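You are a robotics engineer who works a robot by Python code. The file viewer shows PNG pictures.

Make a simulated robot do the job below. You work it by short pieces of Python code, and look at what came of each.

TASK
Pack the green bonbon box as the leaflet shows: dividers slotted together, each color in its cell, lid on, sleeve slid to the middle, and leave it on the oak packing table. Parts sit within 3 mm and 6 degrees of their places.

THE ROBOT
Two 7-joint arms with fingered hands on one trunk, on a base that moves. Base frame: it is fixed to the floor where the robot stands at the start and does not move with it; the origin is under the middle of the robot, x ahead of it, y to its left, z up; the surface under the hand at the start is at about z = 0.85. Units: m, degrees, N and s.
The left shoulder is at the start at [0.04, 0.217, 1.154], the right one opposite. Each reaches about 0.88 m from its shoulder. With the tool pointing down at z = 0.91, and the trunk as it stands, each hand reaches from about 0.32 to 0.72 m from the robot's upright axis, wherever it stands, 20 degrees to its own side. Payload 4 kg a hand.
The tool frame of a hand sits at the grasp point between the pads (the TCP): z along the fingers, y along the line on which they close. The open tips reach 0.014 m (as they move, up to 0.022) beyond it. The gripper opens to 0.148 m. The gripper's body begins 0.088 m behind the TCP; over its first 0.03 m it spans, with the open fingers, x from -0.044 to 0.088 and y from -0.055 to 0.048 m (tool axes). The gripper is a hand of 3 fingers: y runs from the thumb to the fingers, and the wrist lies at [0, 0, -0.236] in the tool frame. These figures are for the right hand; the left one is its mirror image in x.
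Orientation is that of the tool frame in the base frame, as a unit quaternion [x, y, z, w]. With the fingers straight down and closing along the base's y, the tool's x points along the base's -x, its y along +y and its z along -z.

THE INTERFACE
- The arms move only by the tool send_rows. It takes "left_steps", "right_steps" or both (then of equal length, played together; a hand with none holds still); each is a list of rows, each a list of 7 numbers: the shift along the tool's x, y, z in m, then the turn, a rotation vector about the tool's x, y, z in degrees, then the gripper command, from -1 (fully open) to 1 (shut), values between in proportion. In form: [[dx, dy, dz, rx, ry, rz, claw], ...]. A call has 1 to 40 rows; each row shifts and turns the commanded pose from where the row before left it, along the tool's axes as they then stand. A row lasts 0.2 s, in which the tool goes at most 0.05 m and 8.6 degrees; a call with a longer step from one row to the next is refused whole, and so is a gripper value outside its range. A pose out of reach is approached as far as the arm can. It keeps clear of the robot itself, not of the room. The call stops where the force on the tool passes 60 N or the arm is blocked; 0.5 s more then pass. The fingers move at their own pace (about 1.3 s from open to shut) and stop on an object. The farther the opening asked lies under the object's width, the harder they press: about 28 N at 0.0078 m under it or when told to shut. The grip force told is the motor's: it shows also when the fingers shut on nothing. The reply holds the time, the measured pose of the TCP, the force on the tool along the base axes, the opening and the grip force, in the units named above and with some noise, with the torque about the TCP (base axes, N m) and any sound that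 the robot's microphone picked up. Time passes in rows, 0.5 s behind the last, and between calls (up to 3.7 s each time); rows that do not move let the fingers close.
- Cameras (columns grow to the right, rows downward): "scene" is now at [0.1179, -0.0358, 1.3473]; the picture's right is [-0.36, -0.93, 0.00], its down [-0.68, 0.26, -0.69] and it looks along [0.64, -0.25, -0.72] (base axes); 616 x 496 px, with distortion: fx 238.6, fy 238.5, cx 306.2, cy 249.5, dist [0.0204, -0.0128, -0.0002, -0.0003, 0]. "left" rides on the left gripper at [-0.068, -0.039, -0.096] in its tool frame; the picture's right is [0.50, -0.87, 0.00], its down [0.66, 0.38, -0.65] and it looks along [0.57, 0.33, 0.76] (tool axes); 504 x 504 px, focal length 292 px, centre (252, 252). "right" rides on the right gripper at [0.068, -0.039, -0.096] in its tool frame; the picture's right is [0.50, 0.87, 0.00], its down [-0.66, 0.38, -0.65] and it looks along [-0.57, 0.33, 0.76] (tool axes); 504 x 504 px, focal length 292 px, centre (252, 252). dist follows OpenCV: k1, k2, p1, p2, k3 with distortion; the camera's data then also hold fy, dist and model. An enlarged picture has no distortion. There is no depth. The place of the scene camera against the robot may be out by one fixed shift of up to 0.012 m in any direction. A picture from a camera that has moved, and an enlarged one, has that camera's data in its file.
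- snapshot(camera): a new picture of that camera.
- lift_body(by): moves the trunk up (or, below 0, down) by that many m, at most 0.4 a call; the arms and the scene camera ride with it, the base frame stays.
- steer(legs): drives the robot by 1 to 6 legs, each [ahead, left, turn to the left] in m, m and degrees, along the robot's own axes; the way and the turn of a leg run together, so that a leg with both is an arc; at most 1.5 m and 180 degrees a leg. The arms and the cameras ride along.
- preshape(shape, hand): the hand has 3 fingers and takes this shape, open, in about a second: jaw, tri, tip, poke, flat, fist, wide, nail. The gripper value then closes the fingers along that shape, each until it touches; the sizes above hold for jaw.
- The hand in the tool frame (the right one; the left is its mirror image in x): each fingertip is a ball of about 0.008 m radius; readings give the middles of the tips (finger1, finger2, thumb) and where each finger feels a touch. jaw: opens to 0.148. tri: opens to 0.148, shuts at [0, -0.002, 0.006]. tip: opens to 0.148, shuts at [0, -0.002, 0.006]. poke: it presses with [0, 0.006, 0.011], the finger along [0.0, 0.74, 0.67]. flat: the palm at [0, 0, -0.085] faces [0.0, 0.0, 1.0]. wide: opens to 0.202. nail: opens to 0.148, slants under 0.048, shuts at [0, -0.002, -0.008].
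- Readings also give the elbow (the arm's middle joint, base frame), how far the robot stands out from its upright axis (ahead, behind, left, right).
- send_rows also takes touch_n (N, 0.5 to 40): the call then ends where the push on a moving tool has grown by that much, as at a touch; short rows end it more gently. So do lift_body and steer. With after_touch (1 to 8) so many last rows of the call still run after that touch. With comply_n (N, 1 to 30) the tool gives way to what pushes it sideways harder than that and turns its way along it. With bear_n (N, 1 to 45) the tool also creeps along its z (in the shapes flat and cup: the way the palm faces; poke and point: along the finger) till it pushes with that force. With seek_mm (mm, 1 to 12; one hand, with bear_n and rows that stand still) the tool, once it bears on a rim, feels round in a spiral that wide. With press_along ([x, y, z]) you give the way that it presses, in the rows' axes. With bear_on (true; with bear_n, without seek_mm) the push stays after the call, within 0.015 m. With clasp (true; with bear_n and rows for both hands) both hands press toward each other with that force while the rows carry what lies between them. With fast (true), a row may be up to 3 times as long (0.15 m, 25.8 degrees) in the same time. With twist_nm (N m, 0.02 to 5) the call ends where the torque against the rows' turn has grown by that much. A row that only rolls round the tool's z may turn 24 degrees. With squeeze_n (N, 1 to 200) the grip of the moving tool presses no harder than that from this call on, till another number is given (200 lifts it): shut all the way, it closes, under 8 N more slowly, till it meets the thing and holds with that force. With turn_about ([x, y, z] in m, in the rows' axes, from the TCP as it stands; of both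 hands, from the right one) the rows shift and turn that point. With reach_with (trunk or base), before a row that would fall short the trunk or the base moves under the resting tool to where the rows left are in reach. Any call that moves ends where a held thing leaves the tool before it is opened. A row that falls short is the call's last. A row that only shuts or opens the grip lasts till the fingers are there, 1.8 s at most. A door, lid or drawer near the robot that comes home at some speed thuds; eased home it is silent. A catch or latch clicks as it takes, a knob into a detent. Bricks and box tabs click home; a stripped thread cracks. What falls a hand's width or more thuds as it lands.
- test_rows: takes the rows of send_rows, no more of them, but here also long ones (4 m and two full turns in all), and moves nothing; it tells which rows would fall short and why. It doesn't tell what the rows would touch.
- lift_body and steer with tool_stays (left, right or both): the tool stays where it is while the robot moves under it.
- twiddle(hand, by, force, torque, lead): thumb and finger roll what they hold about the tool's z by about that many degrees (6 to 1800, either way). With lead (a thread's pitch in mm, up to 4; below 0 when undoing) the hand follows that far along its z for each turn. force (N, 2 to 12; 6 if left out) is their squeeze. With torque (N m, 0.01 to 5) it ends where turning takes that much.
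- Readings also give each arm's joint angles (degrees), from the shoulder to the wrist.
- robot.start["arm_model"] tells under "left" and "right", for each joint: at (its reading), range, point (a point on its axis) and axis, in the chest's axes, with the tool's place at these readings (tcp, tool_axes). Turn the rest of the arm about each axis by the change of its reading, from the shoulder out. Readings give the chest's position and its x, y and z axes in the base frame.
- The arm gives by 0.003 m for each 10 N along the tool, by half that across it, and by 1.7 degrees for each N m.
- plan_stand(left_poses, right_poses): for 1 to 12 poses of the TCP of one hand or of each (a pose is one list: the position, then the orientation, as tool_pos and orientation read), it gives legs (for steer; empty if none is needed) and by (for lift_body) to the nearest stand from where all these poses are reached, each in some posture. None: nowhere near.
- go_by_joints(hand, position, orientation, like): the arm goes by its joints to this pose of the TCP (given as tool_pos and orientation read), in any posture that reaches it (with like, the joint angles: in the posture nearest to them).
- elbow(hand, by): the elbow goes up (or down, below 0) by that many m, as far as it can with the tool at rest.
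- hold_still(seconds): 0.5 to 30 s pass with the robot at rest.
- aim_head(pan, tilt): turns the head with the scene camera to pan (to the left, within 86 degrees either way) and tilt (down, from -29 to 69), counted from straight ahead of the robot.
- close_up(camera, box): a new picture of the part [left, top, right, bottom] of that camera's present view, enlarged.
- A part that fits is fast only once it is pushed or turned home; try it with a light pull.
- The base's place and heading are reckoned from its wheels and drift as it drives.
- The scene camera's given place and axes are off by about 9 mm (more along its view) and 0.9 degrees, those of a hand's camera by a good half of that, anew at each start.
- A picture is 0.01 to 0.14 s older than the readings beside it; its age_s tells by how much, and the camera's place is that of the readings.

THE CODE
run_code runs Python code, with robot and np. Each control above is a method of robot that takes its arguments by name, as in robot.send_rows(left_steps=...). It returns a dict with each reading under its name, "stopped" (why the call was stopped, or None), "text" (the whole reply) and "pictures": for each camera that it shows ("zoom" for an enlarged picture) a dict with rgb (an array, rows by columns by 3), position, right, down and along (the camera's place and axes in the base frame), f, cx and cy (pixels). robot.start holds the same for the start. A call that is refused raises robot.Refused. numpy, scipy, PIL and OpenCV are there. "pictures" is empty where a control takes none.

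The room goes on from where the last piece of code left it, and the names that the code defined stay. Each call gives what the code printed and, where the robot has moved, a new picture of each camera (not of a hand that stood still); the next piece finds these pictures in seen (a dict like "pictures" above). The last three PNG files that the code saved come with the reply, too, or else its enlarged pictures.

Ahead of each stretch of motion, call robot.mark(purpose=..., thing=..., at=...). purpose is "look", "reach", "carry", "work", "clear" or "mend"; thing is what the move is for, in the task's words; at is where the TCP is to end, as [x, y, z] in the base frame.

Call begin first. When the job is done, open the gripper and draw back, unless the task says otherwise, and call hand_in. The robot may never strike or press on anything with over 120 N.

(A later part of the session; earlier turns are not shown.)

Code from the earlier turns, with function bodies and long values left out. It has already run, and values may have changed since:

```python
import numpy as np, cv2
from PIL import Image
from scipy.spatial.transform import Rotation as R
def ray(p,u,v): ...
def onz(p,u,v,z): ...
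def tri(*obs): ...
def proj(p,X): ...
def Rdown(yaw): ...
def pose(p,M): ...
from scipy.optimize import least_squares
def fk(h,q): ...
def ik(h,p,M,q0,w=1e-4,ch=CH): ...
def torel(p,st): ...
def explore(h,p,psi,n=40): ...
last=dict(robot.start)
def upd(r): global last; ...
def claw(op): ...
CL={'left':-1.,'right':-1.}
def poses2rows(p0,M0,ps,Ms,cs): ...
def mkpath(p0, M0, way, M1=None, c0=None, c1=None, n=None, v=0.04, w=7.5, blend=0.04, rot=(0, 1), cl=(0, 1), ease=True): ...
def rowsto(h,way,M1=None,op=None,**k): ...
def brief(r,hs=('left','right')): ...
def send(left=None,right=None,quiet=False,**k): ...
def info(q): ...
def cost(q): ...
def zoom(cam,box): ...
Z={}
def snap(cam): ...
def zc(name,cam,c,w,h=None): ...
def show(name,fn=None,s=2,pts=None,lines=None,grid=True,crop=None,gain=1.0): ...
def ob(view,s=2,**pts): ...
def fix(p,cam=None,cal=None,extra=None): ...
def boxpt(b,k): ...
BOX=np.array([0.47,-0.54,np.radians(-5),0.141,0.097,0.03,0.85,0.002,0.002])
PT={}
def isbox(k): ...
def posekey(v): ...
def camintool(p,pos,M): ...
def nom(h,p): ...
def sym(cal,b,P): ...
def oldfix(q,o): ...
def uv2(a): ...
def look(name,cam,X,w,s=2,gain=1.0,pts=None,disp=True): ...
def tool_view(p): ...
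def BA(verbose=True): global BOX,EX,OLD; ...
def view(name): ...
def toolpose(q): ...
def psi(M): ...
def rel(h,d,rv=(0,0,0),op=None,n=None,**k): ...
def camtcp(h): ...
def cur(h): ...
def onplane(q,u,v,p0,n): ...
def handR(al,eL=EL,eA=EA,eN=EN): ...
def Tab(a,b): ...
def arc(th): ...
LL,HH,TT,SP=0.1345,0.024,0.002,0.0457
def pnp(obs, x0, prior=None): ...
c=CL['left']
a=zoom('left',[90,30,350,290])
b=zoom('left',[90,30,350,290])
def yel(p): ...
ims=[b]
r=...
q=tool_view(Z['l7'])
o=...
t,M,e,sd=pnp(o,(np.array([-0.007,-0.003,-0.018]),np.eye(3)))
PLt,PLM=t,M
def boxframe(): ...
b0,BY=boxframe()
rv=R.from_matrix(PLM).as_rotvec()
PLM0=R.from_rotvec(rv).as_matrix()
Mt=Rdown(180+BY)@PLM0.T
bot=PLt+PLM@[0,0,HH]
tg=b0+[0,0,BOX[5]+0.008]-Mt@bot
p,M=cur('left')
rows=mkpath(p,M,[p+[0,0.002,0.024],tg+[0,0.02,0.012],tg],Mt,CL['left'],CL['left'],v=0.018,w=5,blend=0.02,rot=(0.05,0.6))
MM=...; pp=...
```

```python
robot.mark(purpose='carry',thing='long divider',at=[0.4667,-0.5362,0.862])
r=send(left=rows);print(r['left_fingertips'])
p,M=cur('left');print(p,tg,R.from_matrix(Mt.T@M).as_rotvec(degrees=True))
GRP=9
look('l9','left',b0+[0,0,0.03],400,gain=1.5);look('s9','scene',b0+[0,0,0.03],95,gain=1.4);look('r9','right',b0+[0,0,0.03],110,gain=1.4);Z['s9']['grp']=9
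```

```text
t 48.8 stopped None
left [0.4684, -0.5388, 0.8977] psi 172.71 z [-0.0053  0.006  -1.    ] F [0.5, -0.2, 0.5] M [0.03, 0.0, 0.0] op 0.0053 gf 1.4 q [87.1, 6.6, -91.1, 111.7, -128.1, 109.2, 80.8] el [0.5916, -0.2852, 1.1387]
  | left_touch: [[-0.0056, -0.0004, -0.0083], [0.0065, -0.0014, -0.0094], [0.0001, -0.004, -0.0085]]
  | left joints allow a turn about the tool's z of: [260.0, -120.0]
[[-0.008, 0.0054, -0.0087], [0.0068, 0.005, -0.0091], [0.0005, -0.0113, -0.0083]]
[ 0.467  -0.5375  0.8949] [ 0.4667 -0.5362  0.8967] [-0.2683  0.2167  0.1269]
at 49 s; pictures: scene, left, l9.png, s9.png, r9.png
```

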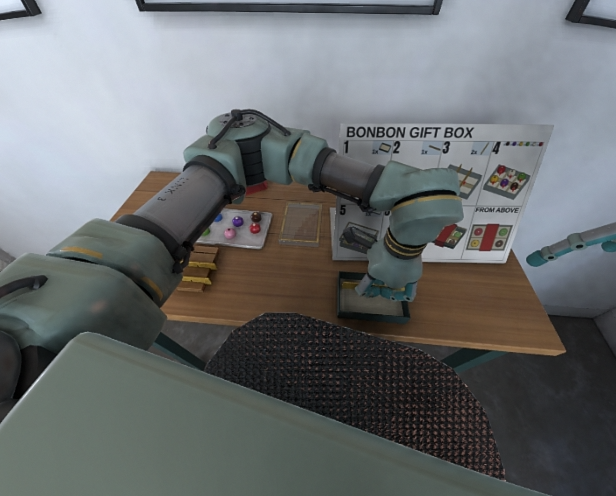

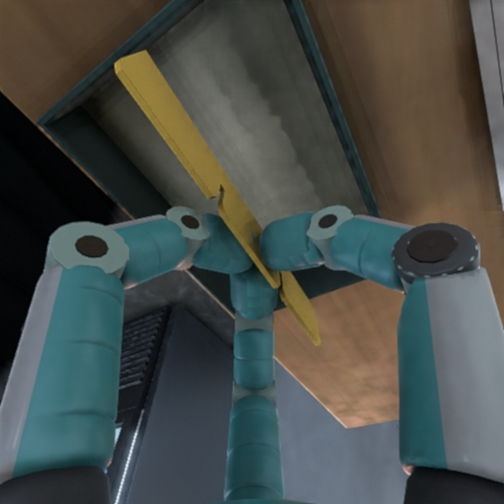

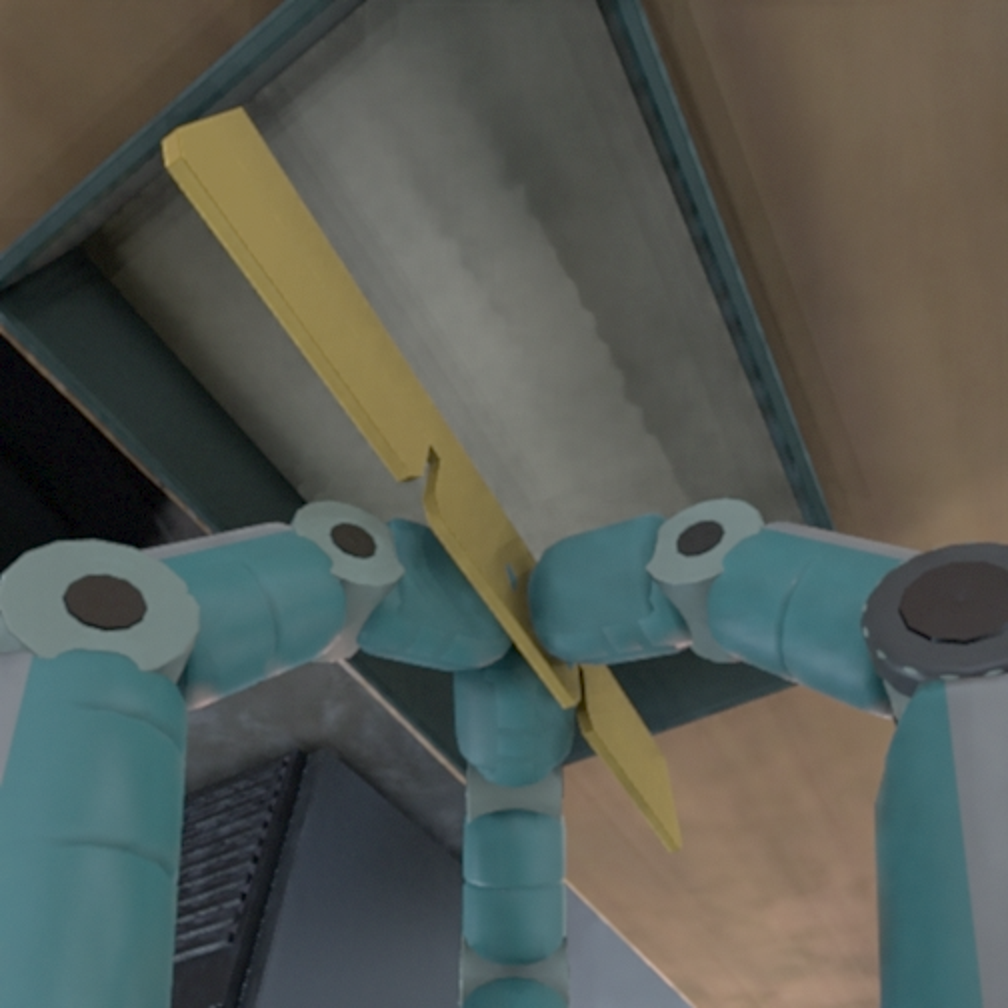

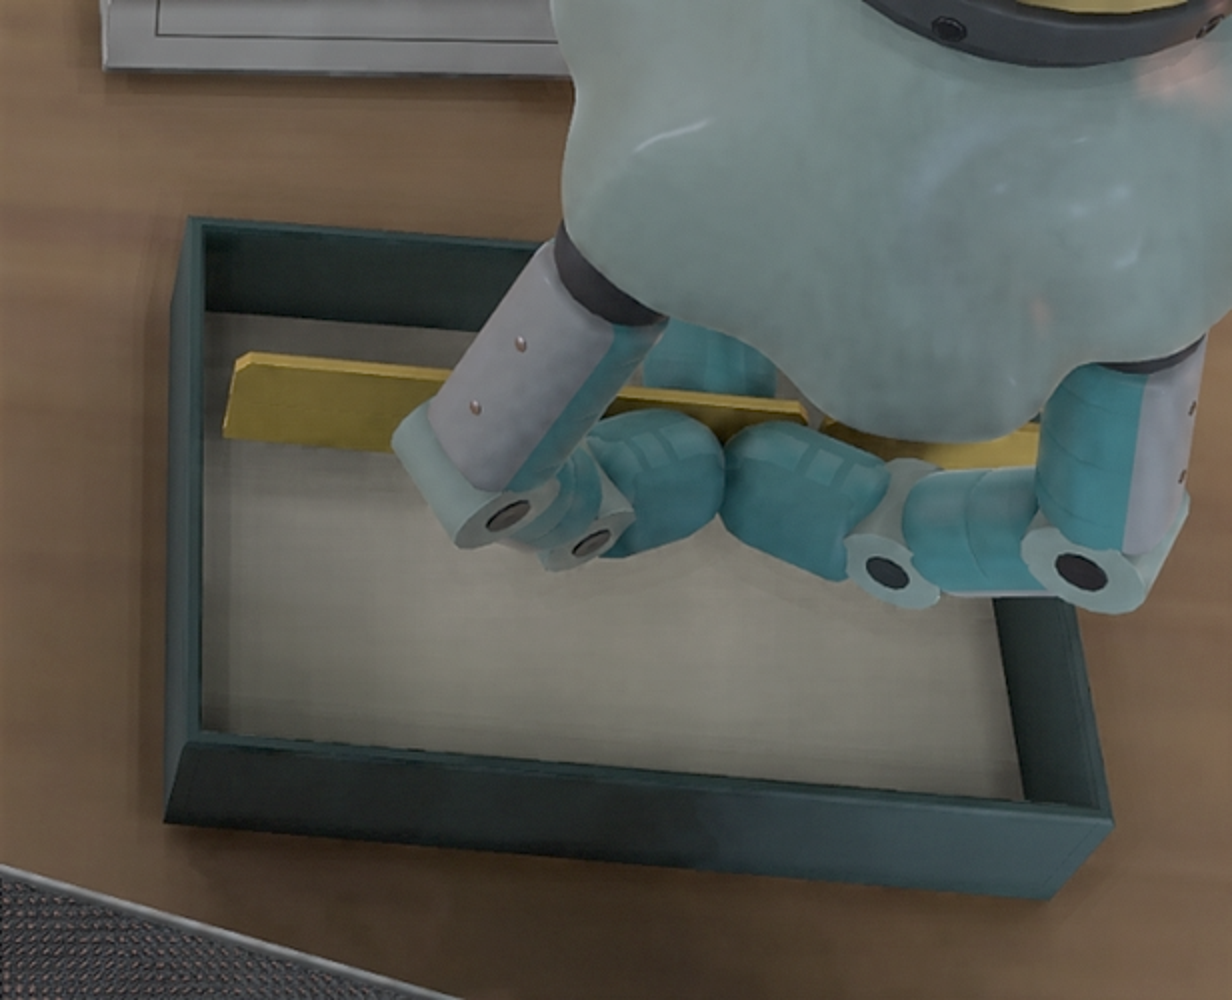

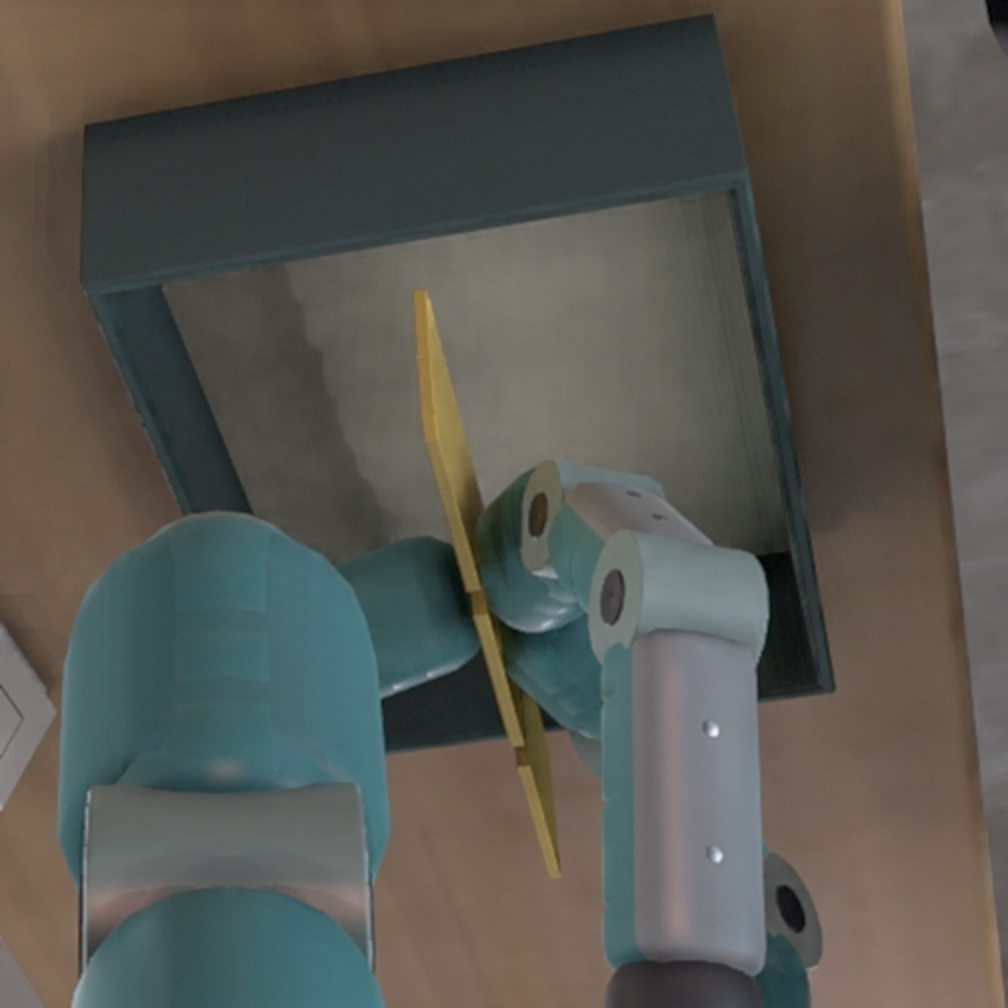

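```python
def anchor(name,pts,sp=0.001,sr=0.003,quiet=False):
    def X(k): return boxpt(BOX,k) if isbox(k) else PT[k]
    def f(x):
        q=fix(Z[name],extra=x);return np.r_[((proj(q,[X(k) for k in pts])-np.array(list(pts.values()))/2)/0.7).ravel(),x[:3]/sp,x[3:]/sr]
    s=least_squares(f,np.zeros(6),x_scale=0.001)
    if not quiet: print(name,'extra',(s.x*1000).round(1),'res',(s.fun[:-6]*0.7).round(1))
    return fix(Z[name],extra=s.x)
def inbox(t,M):
    b0,BY=boxframe();Mb=Rdown(180+BY);return Mb.T@(t-b0),R.from_matrix(Mb.T@M).as_rotvec(degrees=True)
qs=anchor('s9',dict(bTFL=(189,215),bTNL=(187,742),bBNL=(164,822),bBNR=(1049,899),bTNR=(1113,821),leafBL=(103,68)))
qr=anchor('r9',dict(bBFR=(85,126),bBNR=(713,15),bTFR=(81,288),bTNR=(747,174),bTNL=(834,691),leafBL=(56,713)))
o=[(qs,(-LL/2,.001,HH),(223,437)),(qs,(-LL/2,.001,.003),(236,371)),(qs,(-LL/2+.002,-.001,0),(247,353)),(qs,(SP/2-.003,-.001,0),(798,402)),
   (qr,(LL/2,-.001,HH),(414,292)),(qr,(LL/2,.001,HH),(427,290)),(qr,(LL/2-.002,0,0),(432,441)),(qr,(SP/2+.003,0,0),(473,591)),(qr,(-SP/2+.003,0,0),(517,745)),(qr,(-SP/2-.003,0,0),(524,767)),(qr,(-LL/2+.002,0,0),(555,878))]
t,M,e,sd=pnp(o,(b0+[0,0,0.063],Rdown(180+BY)));print(e,sd);print('top',inbox(t,M),'bottom',inbox(t+M@[0,0,HH],M)[0])
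q=tool_view(Z['l9'])
o=[(q,(-LL/2+.002,.001,0),(166,167)),(q,(-LL/2,.001,.003),(162,141)),(q,(-LL/2,-.001,HH),(244,108)),(q,(-SP/2-.0012,-.001,.012),(432,446)),(q,(-SP/2-.003,.001,0),(398,480)),(q,(SP/2-.003,.001,0),(566,709)),(q,(LL/2-.002,.001,0),(672,851)),(q,(LL/2-.002,-.001,0),(682,847)),(q,(LL/2,-.001,HH),(666,759))]
t2,M2,e,sd=pnp(o,(np.array([-0.007,-0.003,-0.018]),np.eye(3)));print('in hand',t2,R.from_matrix(M2).as_rotvec(degrees=True),e,t2+M2@[0,0,HH])
p,Mh=cur('left');print('via arm',inbox(p+Mh@t2,Mh@M2))
print('inner',BOX[3]-2*BOX[7],BOX[4]-2*BOX[7])
```

```text
s9 extra [-0.8  0.1 -0.2  1.1  1.   1.5] res [-0.2  0.1 -1.3  0.6  0.3 -0.4 -0.3 -0.8  0.7  0.5  0.9 -0. ]
r9 extra [ 0.6  0.3  0.2 -0.4  3.8  1.9] res [ 0.1  0.8 -0.2  0.5  0.  -0.9 -0.1 -0.1  0.6  0.2 -0.4 -0.5]
[-0.8  0.6 -1.2  0.1  0.7 -0.8  0.9 -1.  -0.6 -0.9 -0.1 -0.8  0.2  0.2  1.1  1.3  0.5  0.6 -0.4 -1.2 -0.1 -0.2] [0.0001 0.0001 0.0001 0.003  0.0096 0.002 ]
top (array([ 0.001 , -0.0015, -0.0628]), array([-1.1402,  1.2849,  1.5074])) bottom [ 0.0015 -0.001  -0.0388]
in hand [-0.0085 -0.0031 -0.0163] [-0.0468  2.0273  0.1461] [ 0.1 -0.4  0.4  0.  -0.6  0.2 -0.5 -0.8  0.8  1.4 -0.7 -1.2 -0.1  0.4 -0.2  1.   0.8 -0.8] [-0.0077 -0.0031  0.0076]
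via arm (array([ 0.0009, -0.0009, -0.0605]), array([-0.3367,  1.649 ,  1.1972]))
inner 0.13655684553674946 0.09266758076238436
at 49 s; pictures: none, as the robot has not moved
```

```python
def corr(h,pivot,d,rv):
    # turn by rv (deg, tool axes) about a tool point and shift it by d -> (shift, turn)
    Q=R.from_rotvec(rv,degrees=True).as_matrix();pv=np.array(pivot);return pv-Q@pv+np.array(d),Q
bot=np.array([-0.0077,-0.0031,0.0076]);c=CL['left']
d,Q=corr('left',bot,[-0.0014,0.001,0.003],[0.6,-1.6,-1.4])
ps=[d*0.6,d,d+[0,0,0.003],d+[0,0,0.006],d+[0,0,0.009]];Ms=[R.from_rotvec(R.from_matrix(Q).as_rotvec()*0.6).as_matrix(),Q,Q,Q,Q]
p0,M0=cur('left')
r=send(left=poses2rows(np.zeros(3),np.eye(3),ps,Ms,[c]*5));print(r['left_fingertips'])
p,M=cur('left');print('moved',M0.T@(p-p0),ps[-1],R.from_matrix(M0.T@M).as_rotvec(degrees=True))
GRP=10
look('l10','left',b0+[0,0,0.03],440,gain=1.5);look('s10','scene',b0+[0,0,0.03],95,gain=1.4);look('r10','right',b0+[0,0,0.03],110,gain=1.4)
```

```text
t 50.4 stopped None
left [0.4669, -0.5356, 0.8866] psi 174.16 z [ 0.0102  0.0335 -0.9994] F [0.2, -0.4, -0.5] M [0.01, 0.02, -0.01] op 0.0053 gf 0.7 q [86.6, 5.6, -92.8, 110.8, -129.2, 109.7, 82.3] el [0.5899, -0.2916, 1.1342]
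  | left_touch: [[-0.0062, -0.0015, -0.0078], [0.0068, -0.0016, -0.0092], [-0.0006, -0.0039, -0.0077]]
  | left joints allow a turn about the tool's z of: [260.0, -110.0]
[[-0.0079, 0.0046, -0.0079], [0.008, 0.0055, -0.0089], [0.0005, -0.0113, -0.0083]]
moved [-0.0014 -0.0007  0.0104] [-0.0011  0.0009  0.0123] [ 0.5559 -1.5527 -1.4465]
at 50 s; pictures: scene, left, l10.png, s10.png, r10.png
```

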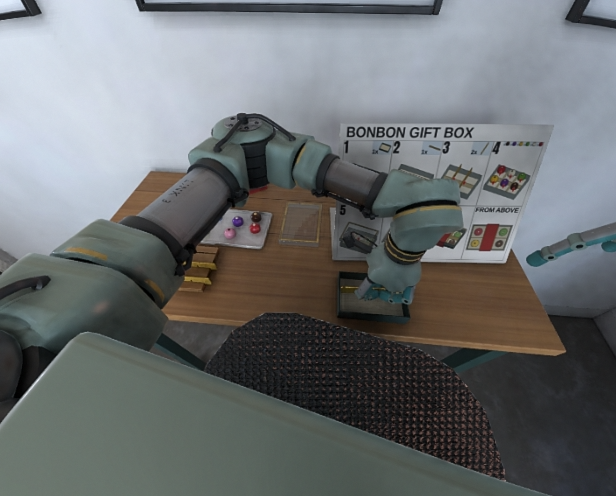

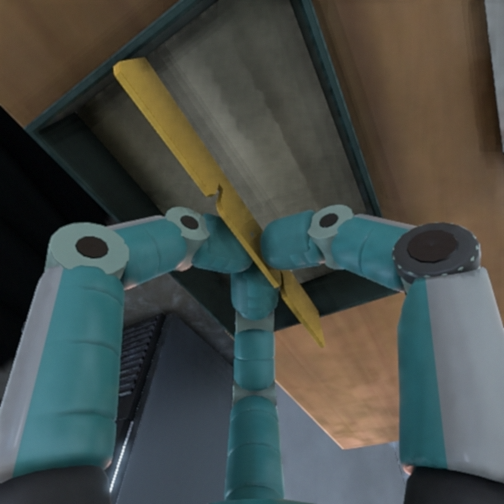

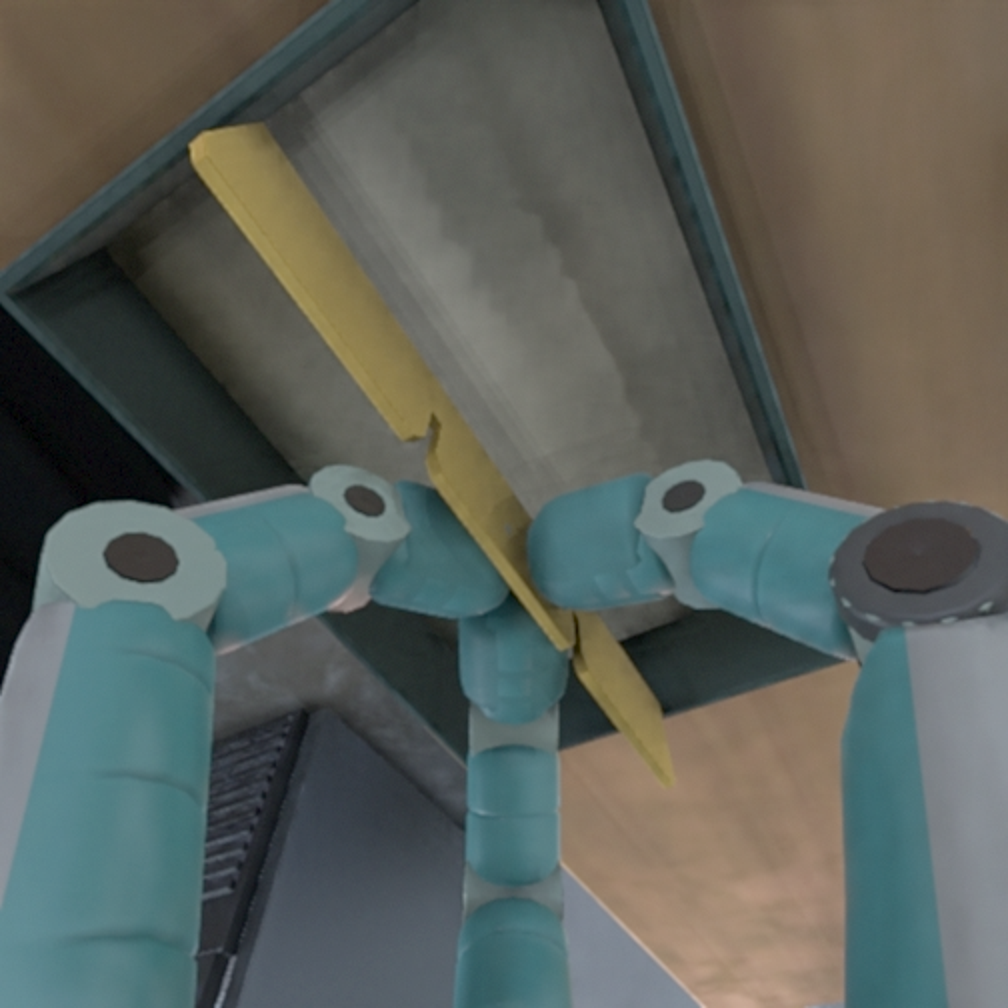

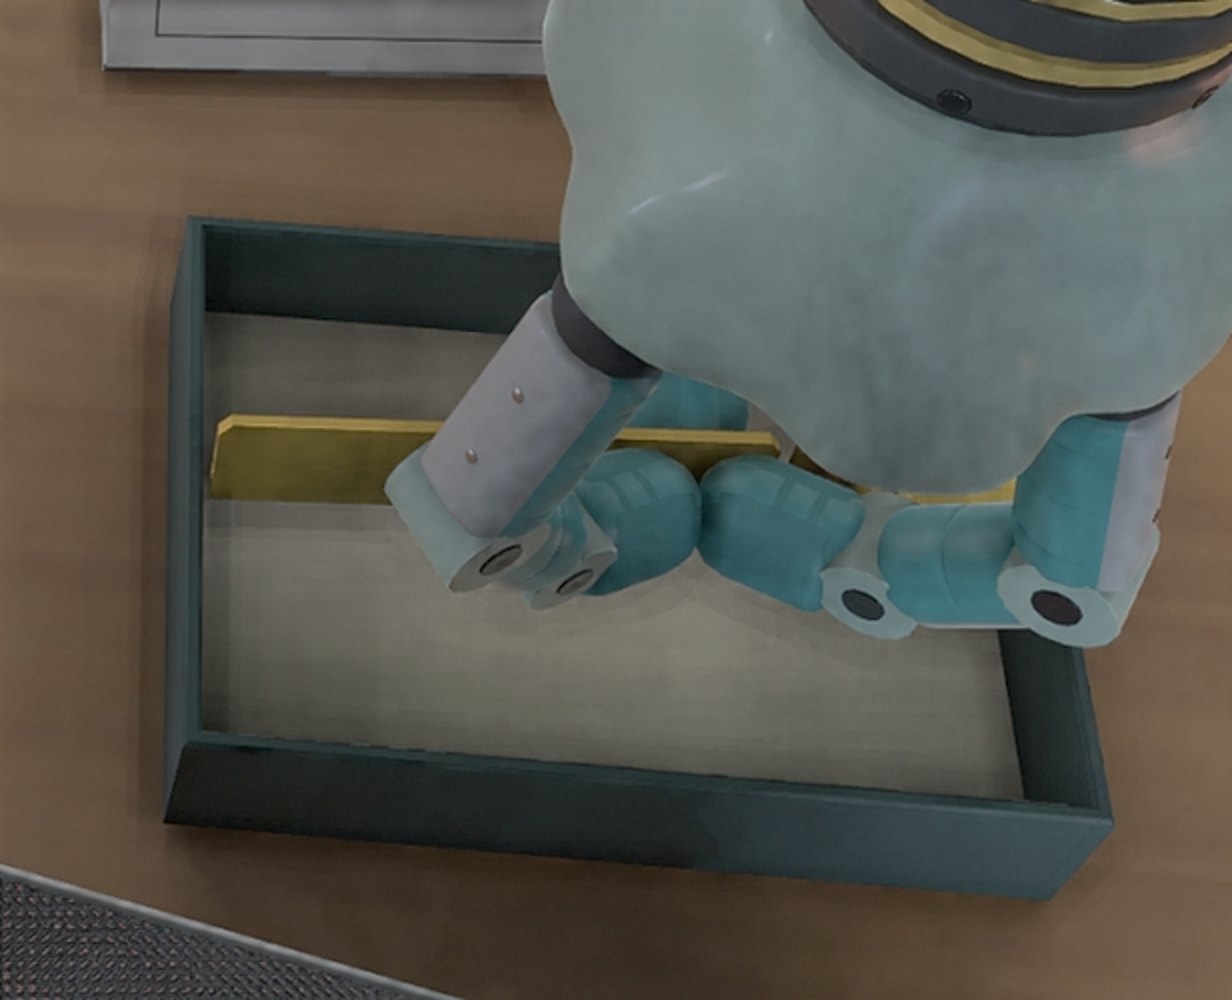

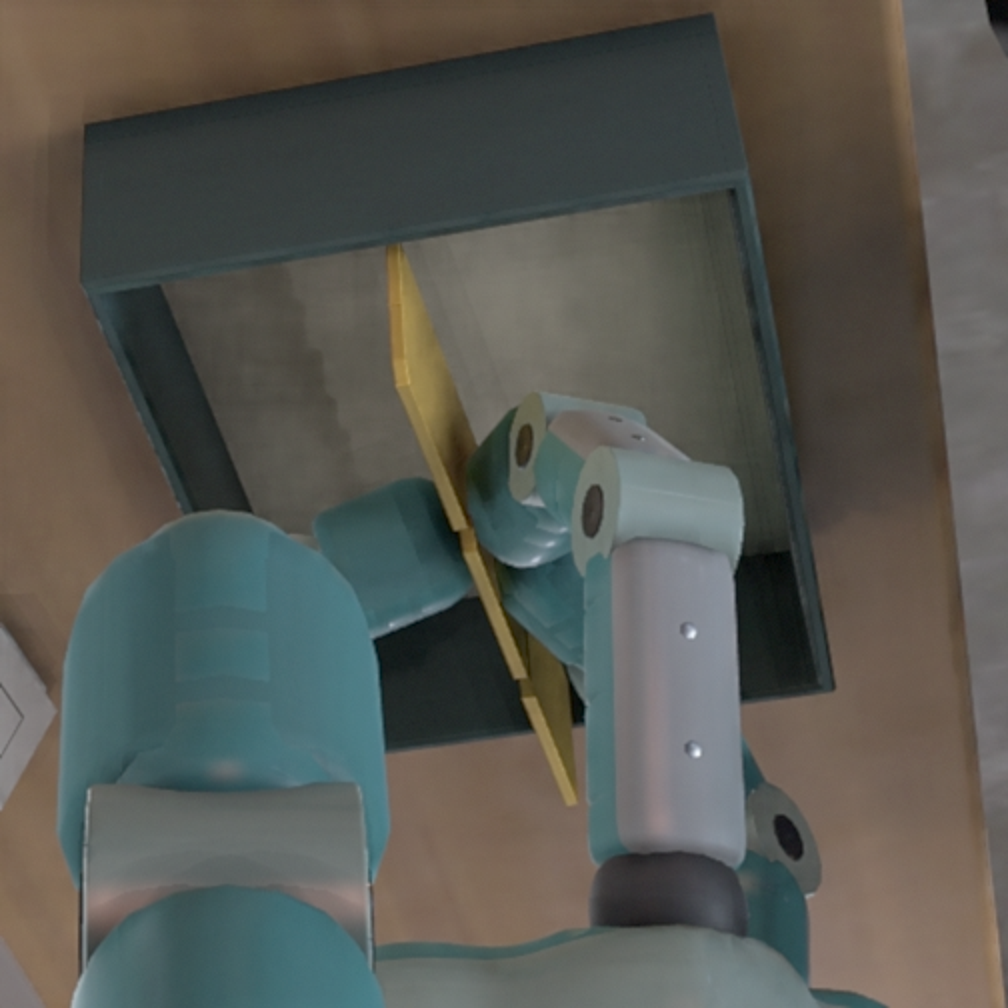

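```python
o=[(qs,(-LL/2,.001,HH),(210,497)),(qs,(-LL/2,.001,.003),(218,433)),(qs,(-LL/2+.002,-.001,0),(231,415)),(qs,(SP/2-.003,-.001,0),(771,433)),
   (qr,(LL/2-.002,0,0),(402,386)),(qr,(SP/2+.003,0,0),(459,529)),(qr,(-SP/2+.003,0,0),(519,678)),(qr,(-SP/2-.003,0,0),(529,698)),(qr,(-LL/2+.002,0,0),(572,805)),(qr,(LL/2,-.001,.012),(391,305))]
t,M,e,sd=pnp(o,(b0+[0,0,0.053],Rdown(180+BY)));print(e,sd);print('top',inbox(t,M),'bottom',inbox(t+M@[0,0,HH],M)[0])
q=tool_view(Z['l10'])
o=[(q,(-LL/2+.002,.001,0),(193,167)),(q,(-LL/2,.001,.003),(188,146)),(q,(-LL/2,-.001,HH),(264,122)),(q,(-SP/2-.0012,-.001,.012),(433,412)),(q,(-SP/2-.003,.001,0),(402,441)),(q,(SP/2-.003,.001,0),(560,650)),(q,(LL/2-.002,.001,0),(667,787)),(q,(LL/2-.002,-.001,0),(675,784)),(q,(LL/2,-.001,HH),(661,706))]
t2,M2,e,sd=pnp(o,(np.array([-0.007,-0.003,-0.018]),np.eye(3)));print('in hand',t2,R.from_matrix(M2).as_rotvec(degrees=True),e,t2+M2@[0,0,HH])
p,Mh=cur('left');print('via arm',inbox(p+Mh@t2,Mh@M2),'hand',inbox(p,Mh))
```

```text
[-0.8  0.8 -0.1  0.4  0.2 -0.6  0.6 -0.9  0.6 -1.   1.3  0.8  0.6  0.2 -0.8 -0.9 -0.6  0.3 -1.1  0.4] [0.0001 0.0001 0.0002 0.0033 0.015  0.0021]
top (array([-0.0002, -0.0012, -0.0508]), array([-1.4389,  2.1361, -1.7961])) bottom [ 0.0008 -0.0007 -0.0268]
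in hand [-0.0088 -0.0029 -0.0155] [-0.5992  4.6609 -1.8934] [-0.6 -0.5  0.8 -0.2 -0.3  0.6 -0.2 -0.2  0.3  0.8 -0.1 -0.5 -0.5  0.6 -0.   0.7  0.6 -1.3] [-0.0068 -0.0026  0.0085]
via arm (array([-0.0004, -0.001 , -0.0495]), array([-0.2476,  2.7392, -2.275 ])) hand (array([ 0.0078,  0.0017, -0.0338]), array([ 0.3042, -1.929 , -0.3849]))
at 50 s; pictures: none, as the robot has not moved
```

```python
def boxmove(h,dbox,rvbox,pivot_tool):
    # shift / turn given in the box frame (x along, y toward robot, z down) -> tool frame
    p,Mh=cur(h);b0,BY=boxframe();A=Mh.T@Rdown(180+BY)
    return corr(h,pivot_tool,A@np.array(dbox),A@np.array(rvbox))
d,Q=boxmove('left',[-0.0002,0.0008,0.0235],[0.4,0,1.3],[-0.007,-0.003,0.008])
fr=[0.2,0.45,0.7,0.87,0.95,1.0];rvq=R.from_matrix(Q).as_rotvec()
rows=poses2rows(np.zeros(3),np.eye(3),[d*f for f in fr],[R.from_rotvec(rvq*min(1,f*2)).as_matrix() for f in fr],[CL['left']]*6)
r=send(left=rows,touch_n=4);print(r['left_fingertips'])
GRP=11
look('l11','left',b0+[0,0,0.02],440,gain=1.5);look('s11','scene',b0+[0,0,0.03],95,gain=1.4);look('r11','right',b0+[0,0,0.03],110,gain=1.4)
```

```text
t 52.1 stopped None
left [0.4687, -0.5359, 0.8643] psi 173.01 z [ 0.0192  0.0356 -0.9992] F [-0.1, 0.4, -0.5] M [0.02, -0.01, -0.02] op 0.0053 gf 0.5 q [84.8, 5.5, -94.9, 110.7, -131.4, 108.1, 82.4] el [0.5895, -0.296, 1.1198]
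  | left_touch: [[-0.0067, -0.0017, -0.0083], [0.0083, -0.0017, -0.008], [-0.0005, -0.0037, -0.0077]]
  | left joints allow a turn about the tool's z of: [270.0, -110.0]
[[-0.0079, 0.0046, -0.0079], [0.008, 0.0055, -0.0089], [0.0005, -0.0113, -0.0083]]
at 52 s; pictures: scene, left, l11.png, s11.png, r11.png
```

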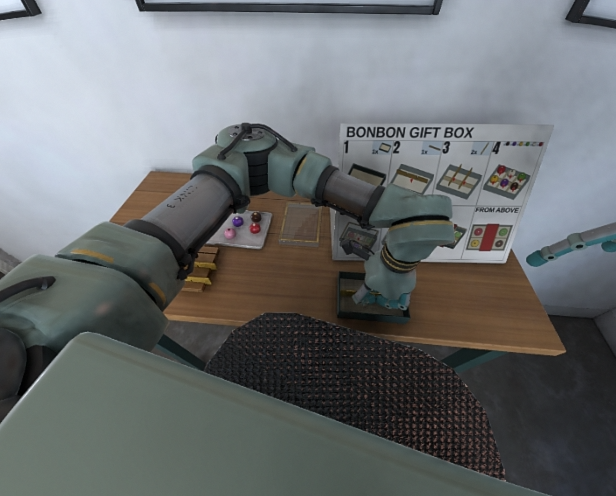

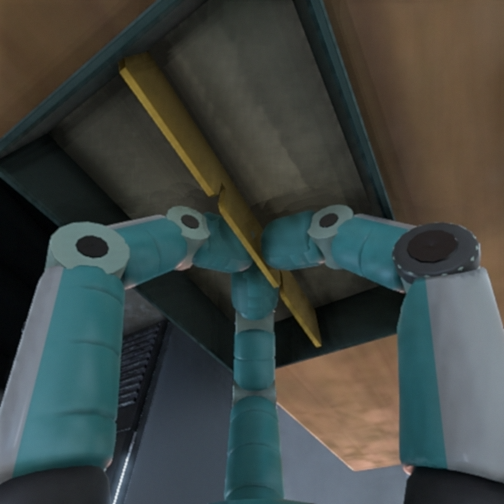

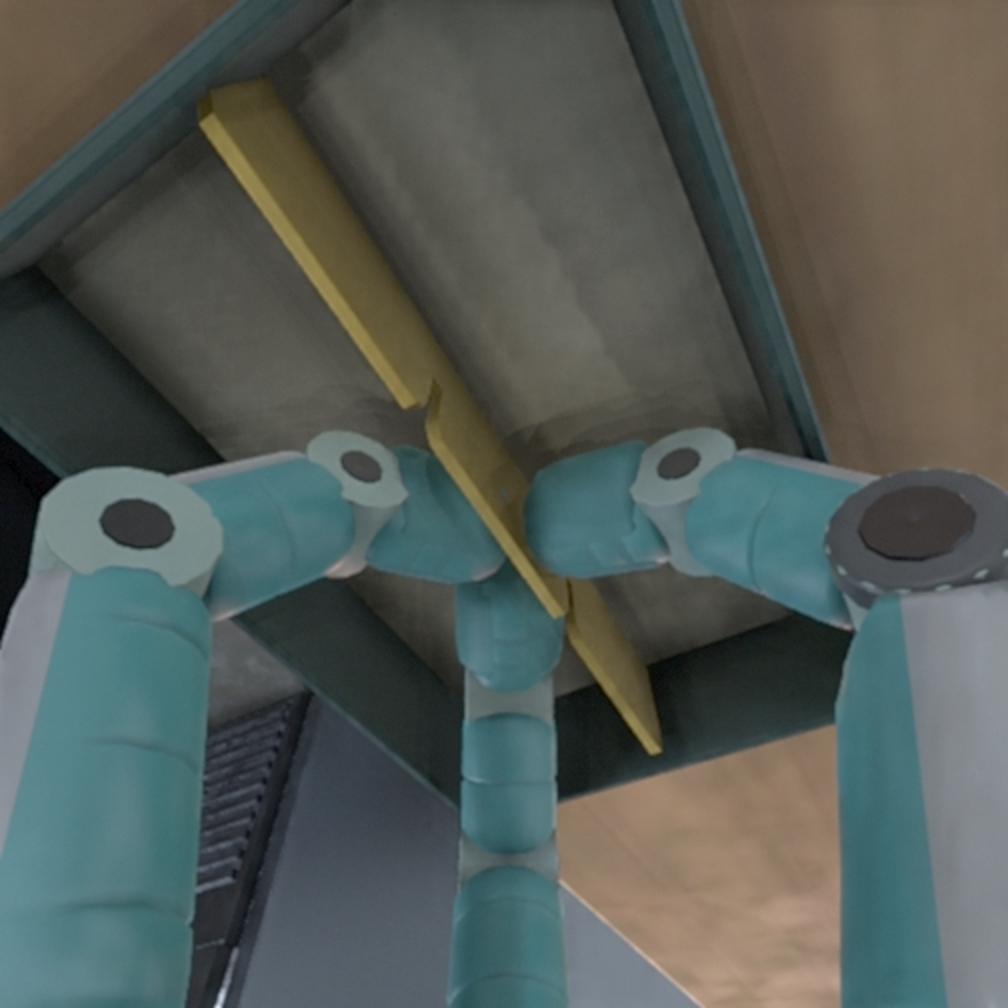

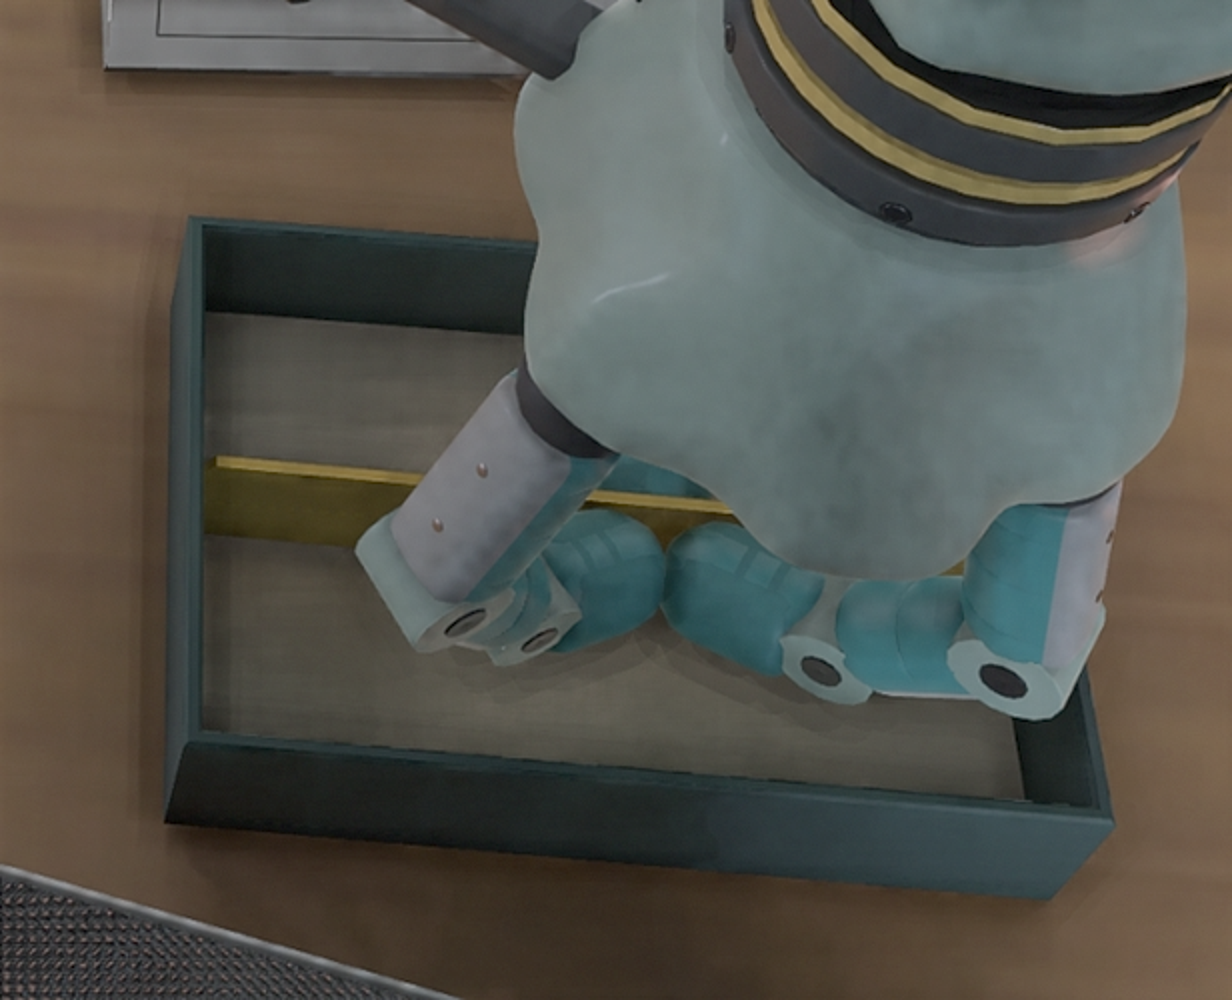

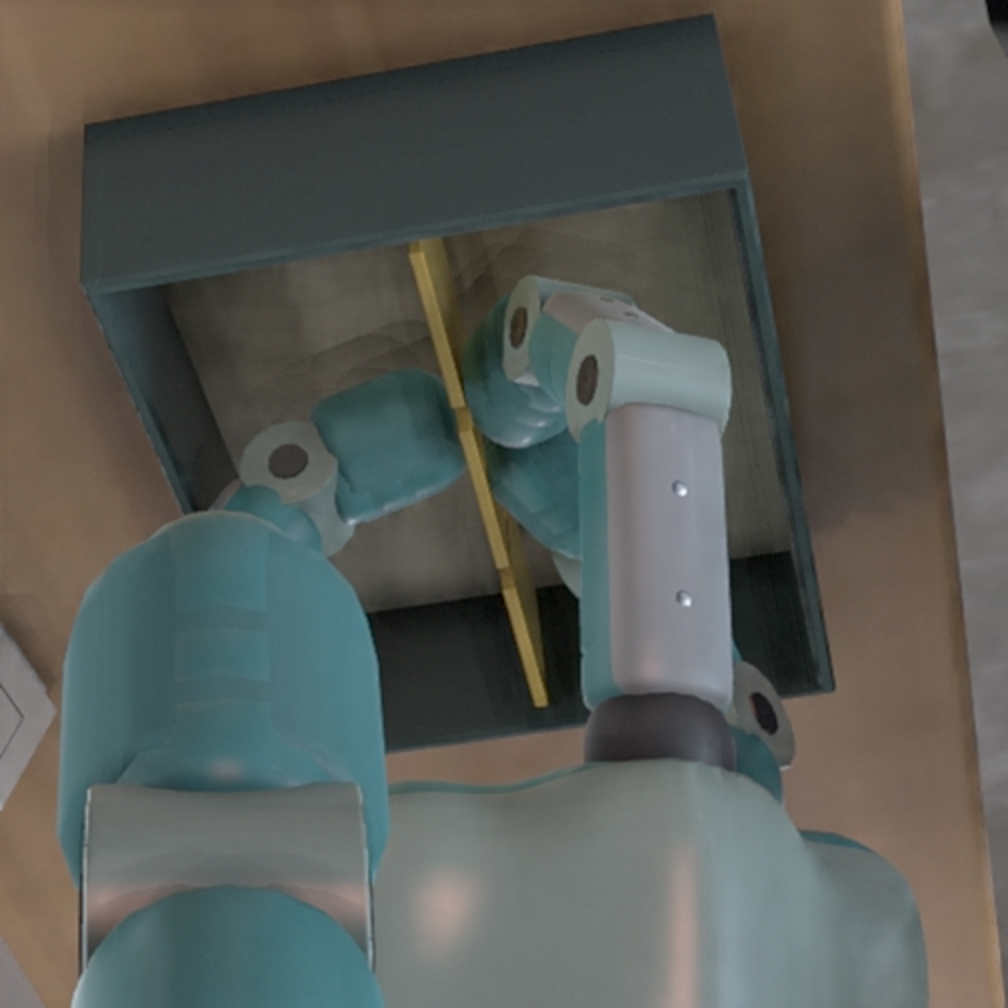

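```python
o=[(qs,(-LL/2+.002,-.001,0),(217,457)),(qr,(LL/2-.002,0,0),(417,253)),(qr,(SP/2+.003,0,0),(458,407)),(qr,(-SP/2+.003,0,0),(503,567)),(qr,(-SP/2-.003,0,0),(509,587)),(qr,(-LL/2+.002,0,0),(541,707)),(qr,(-LL/2,.001,HH),(537,590))]
t,M,e,sd=pnp(o,(b0+[0,0,0.028],Rdown(180+BY)));print(e,sd);print('top',inbox(t,M),'bottom',inbox(t+M@[0,0,HH],M)[0])
# lower edge on the floor as seen by the scene camera
for uv in((207,534),(355,547)): print('near lower edge',inbox(onz(qs,uv[0]/2,uv[1]/2,BOX[6]+BOX[8]),np.eye(3))[0])
for uv in((217,457),(420,474),(590,490),(725,502)): print('far top edge',inbox(onz(qs,uv[0]/2,uv[1]/2,BOX[6]+BOX[8]+HH),np.eye(3))[0])
q=tool_view(Z['l11'])
o=[(q,(-LL/2+.002,.001,0),(199,122)),(q,(-LL/2,.001,.003),(196,102)),(q,(-LL/2,-.001,HH),(269,78)),(q,(-SP/2-.0012,-.001,.012),(434,380)),(q,(-SP/2-.003,.001,0),(403,408)),(q,(SP/2-.003,.001,0),(555,617)),(q,(LL/2-.002,.001,0),(651,755)),(q,(LL/2-.002,-.001,0),(661,752)),(q,(LL/2,-.001,HH),(647,666))]
t2,M2,e,sd=pnp(o,(np.array([-0.007,-0.003,-0.018]),np.eye(3)));print('in hand',t2,R.from_matrix(M2).as_rotvec(degrees=True),e,t2+M2@[0,0,HH])
p,Mh=cur('left');print('via arm',inbox(p+Mh@t2,Mh@M2),'hand',inbox(p,Mh))
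```

```text
[-0.1 -0.6 -0.5 -0.5  0.7  0.8  0.2  0.2 -0.2 -0.2  0.2 -0.9  0.   0.3] [0.0002 0.0003 0.0003 0.0036 0.018  0.0029]
top (array([-0.0003, -0.001 , -0.0296]), array([-1.3078,  0.6745,  1.0363])) bottom [ 0.     -0.0004 -0.0057]
near lower edge [-0.0644 -0.0017 -0.0039]
near lower edge [-0.0391 -0.0015 -0.0039]
far top edge [-0.0654 -0.0035 -0.0279]
far top edge [-0.0319 -0.0033 -0.0279]
far top edge [-0.0041 -0.0029 -0.0279]
far top edge [ 0.0179 -0.0026 -0.0279]
in hand [-0.0086 -0.0031 -0.0157] [-0.4431  3.4545  0.1447] [ 0.   0.5  0.2 -0.3 -0.4 -0.2 -0.3 -1.3  0.8  0.8 -0.8 -0.   0.3 -0.6 -0.3 -0.4  0.5  1.5] [-0.0071 -0.0029  0.0083]
via arm (array([-0.0007, -0.0003, -0.0297]), array([0.2863, 1.3136, 0.7935])) hand (array([ 0.0073,  0.0027, -0.0137]), array([ 0.7514, -2.1374,  0.6348]))
at 52 s; pictures: none, as the robot has not moved
```

```python
d,Q=boxmove('left',[0,0.0002,0.0017],[0,0,0],[0,0,0]);c=CL['left']
robot.mark(purpose='clear',thing='long divider',at=[0.468,-0.536,0.90])
rows=[[*map(float,d),0,0,0,c],[0,0,0,0,0,0,c],[0,0,0,0,0,0,c],[0,0.0003,0,0,0,0,claw(0.0125)],[0,0,0,0,0,0,claw(0.0125)]]
r=send(left=rows);print(r['left_fingertips'])
GRP=12
look('l12','left',b0+[0,0,0.02],440,gain=1.5);look('r12','right',b0+[0,0,0.03],110,gain=1.4)
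```

```text
t 53.8 stopped None
left [0.4671, -0.5349, 0.8632] psi 173.01 z [ 0.0192  0.0356 -0.9992] F [0.6, 0.0, 0.4] M [0.02, -0.01, -0.02] op 0.012 gf 0.1 q [84.6, 5.3, -95.1, 110.7, -131.5, 108.0, 82.5] el [0.5883, -0.2931, 1.1175]
  | left joints allow a turn about the tool's z of: [270.0, -110.0]
[[-0.0116, 0.0068, -0.0083], [0.0122, 0.0067, -0.0084], [-0.0001, -0.0139, -0.0085]]
at 54 s; pictures: scene, left, l12.png, r12.png
```

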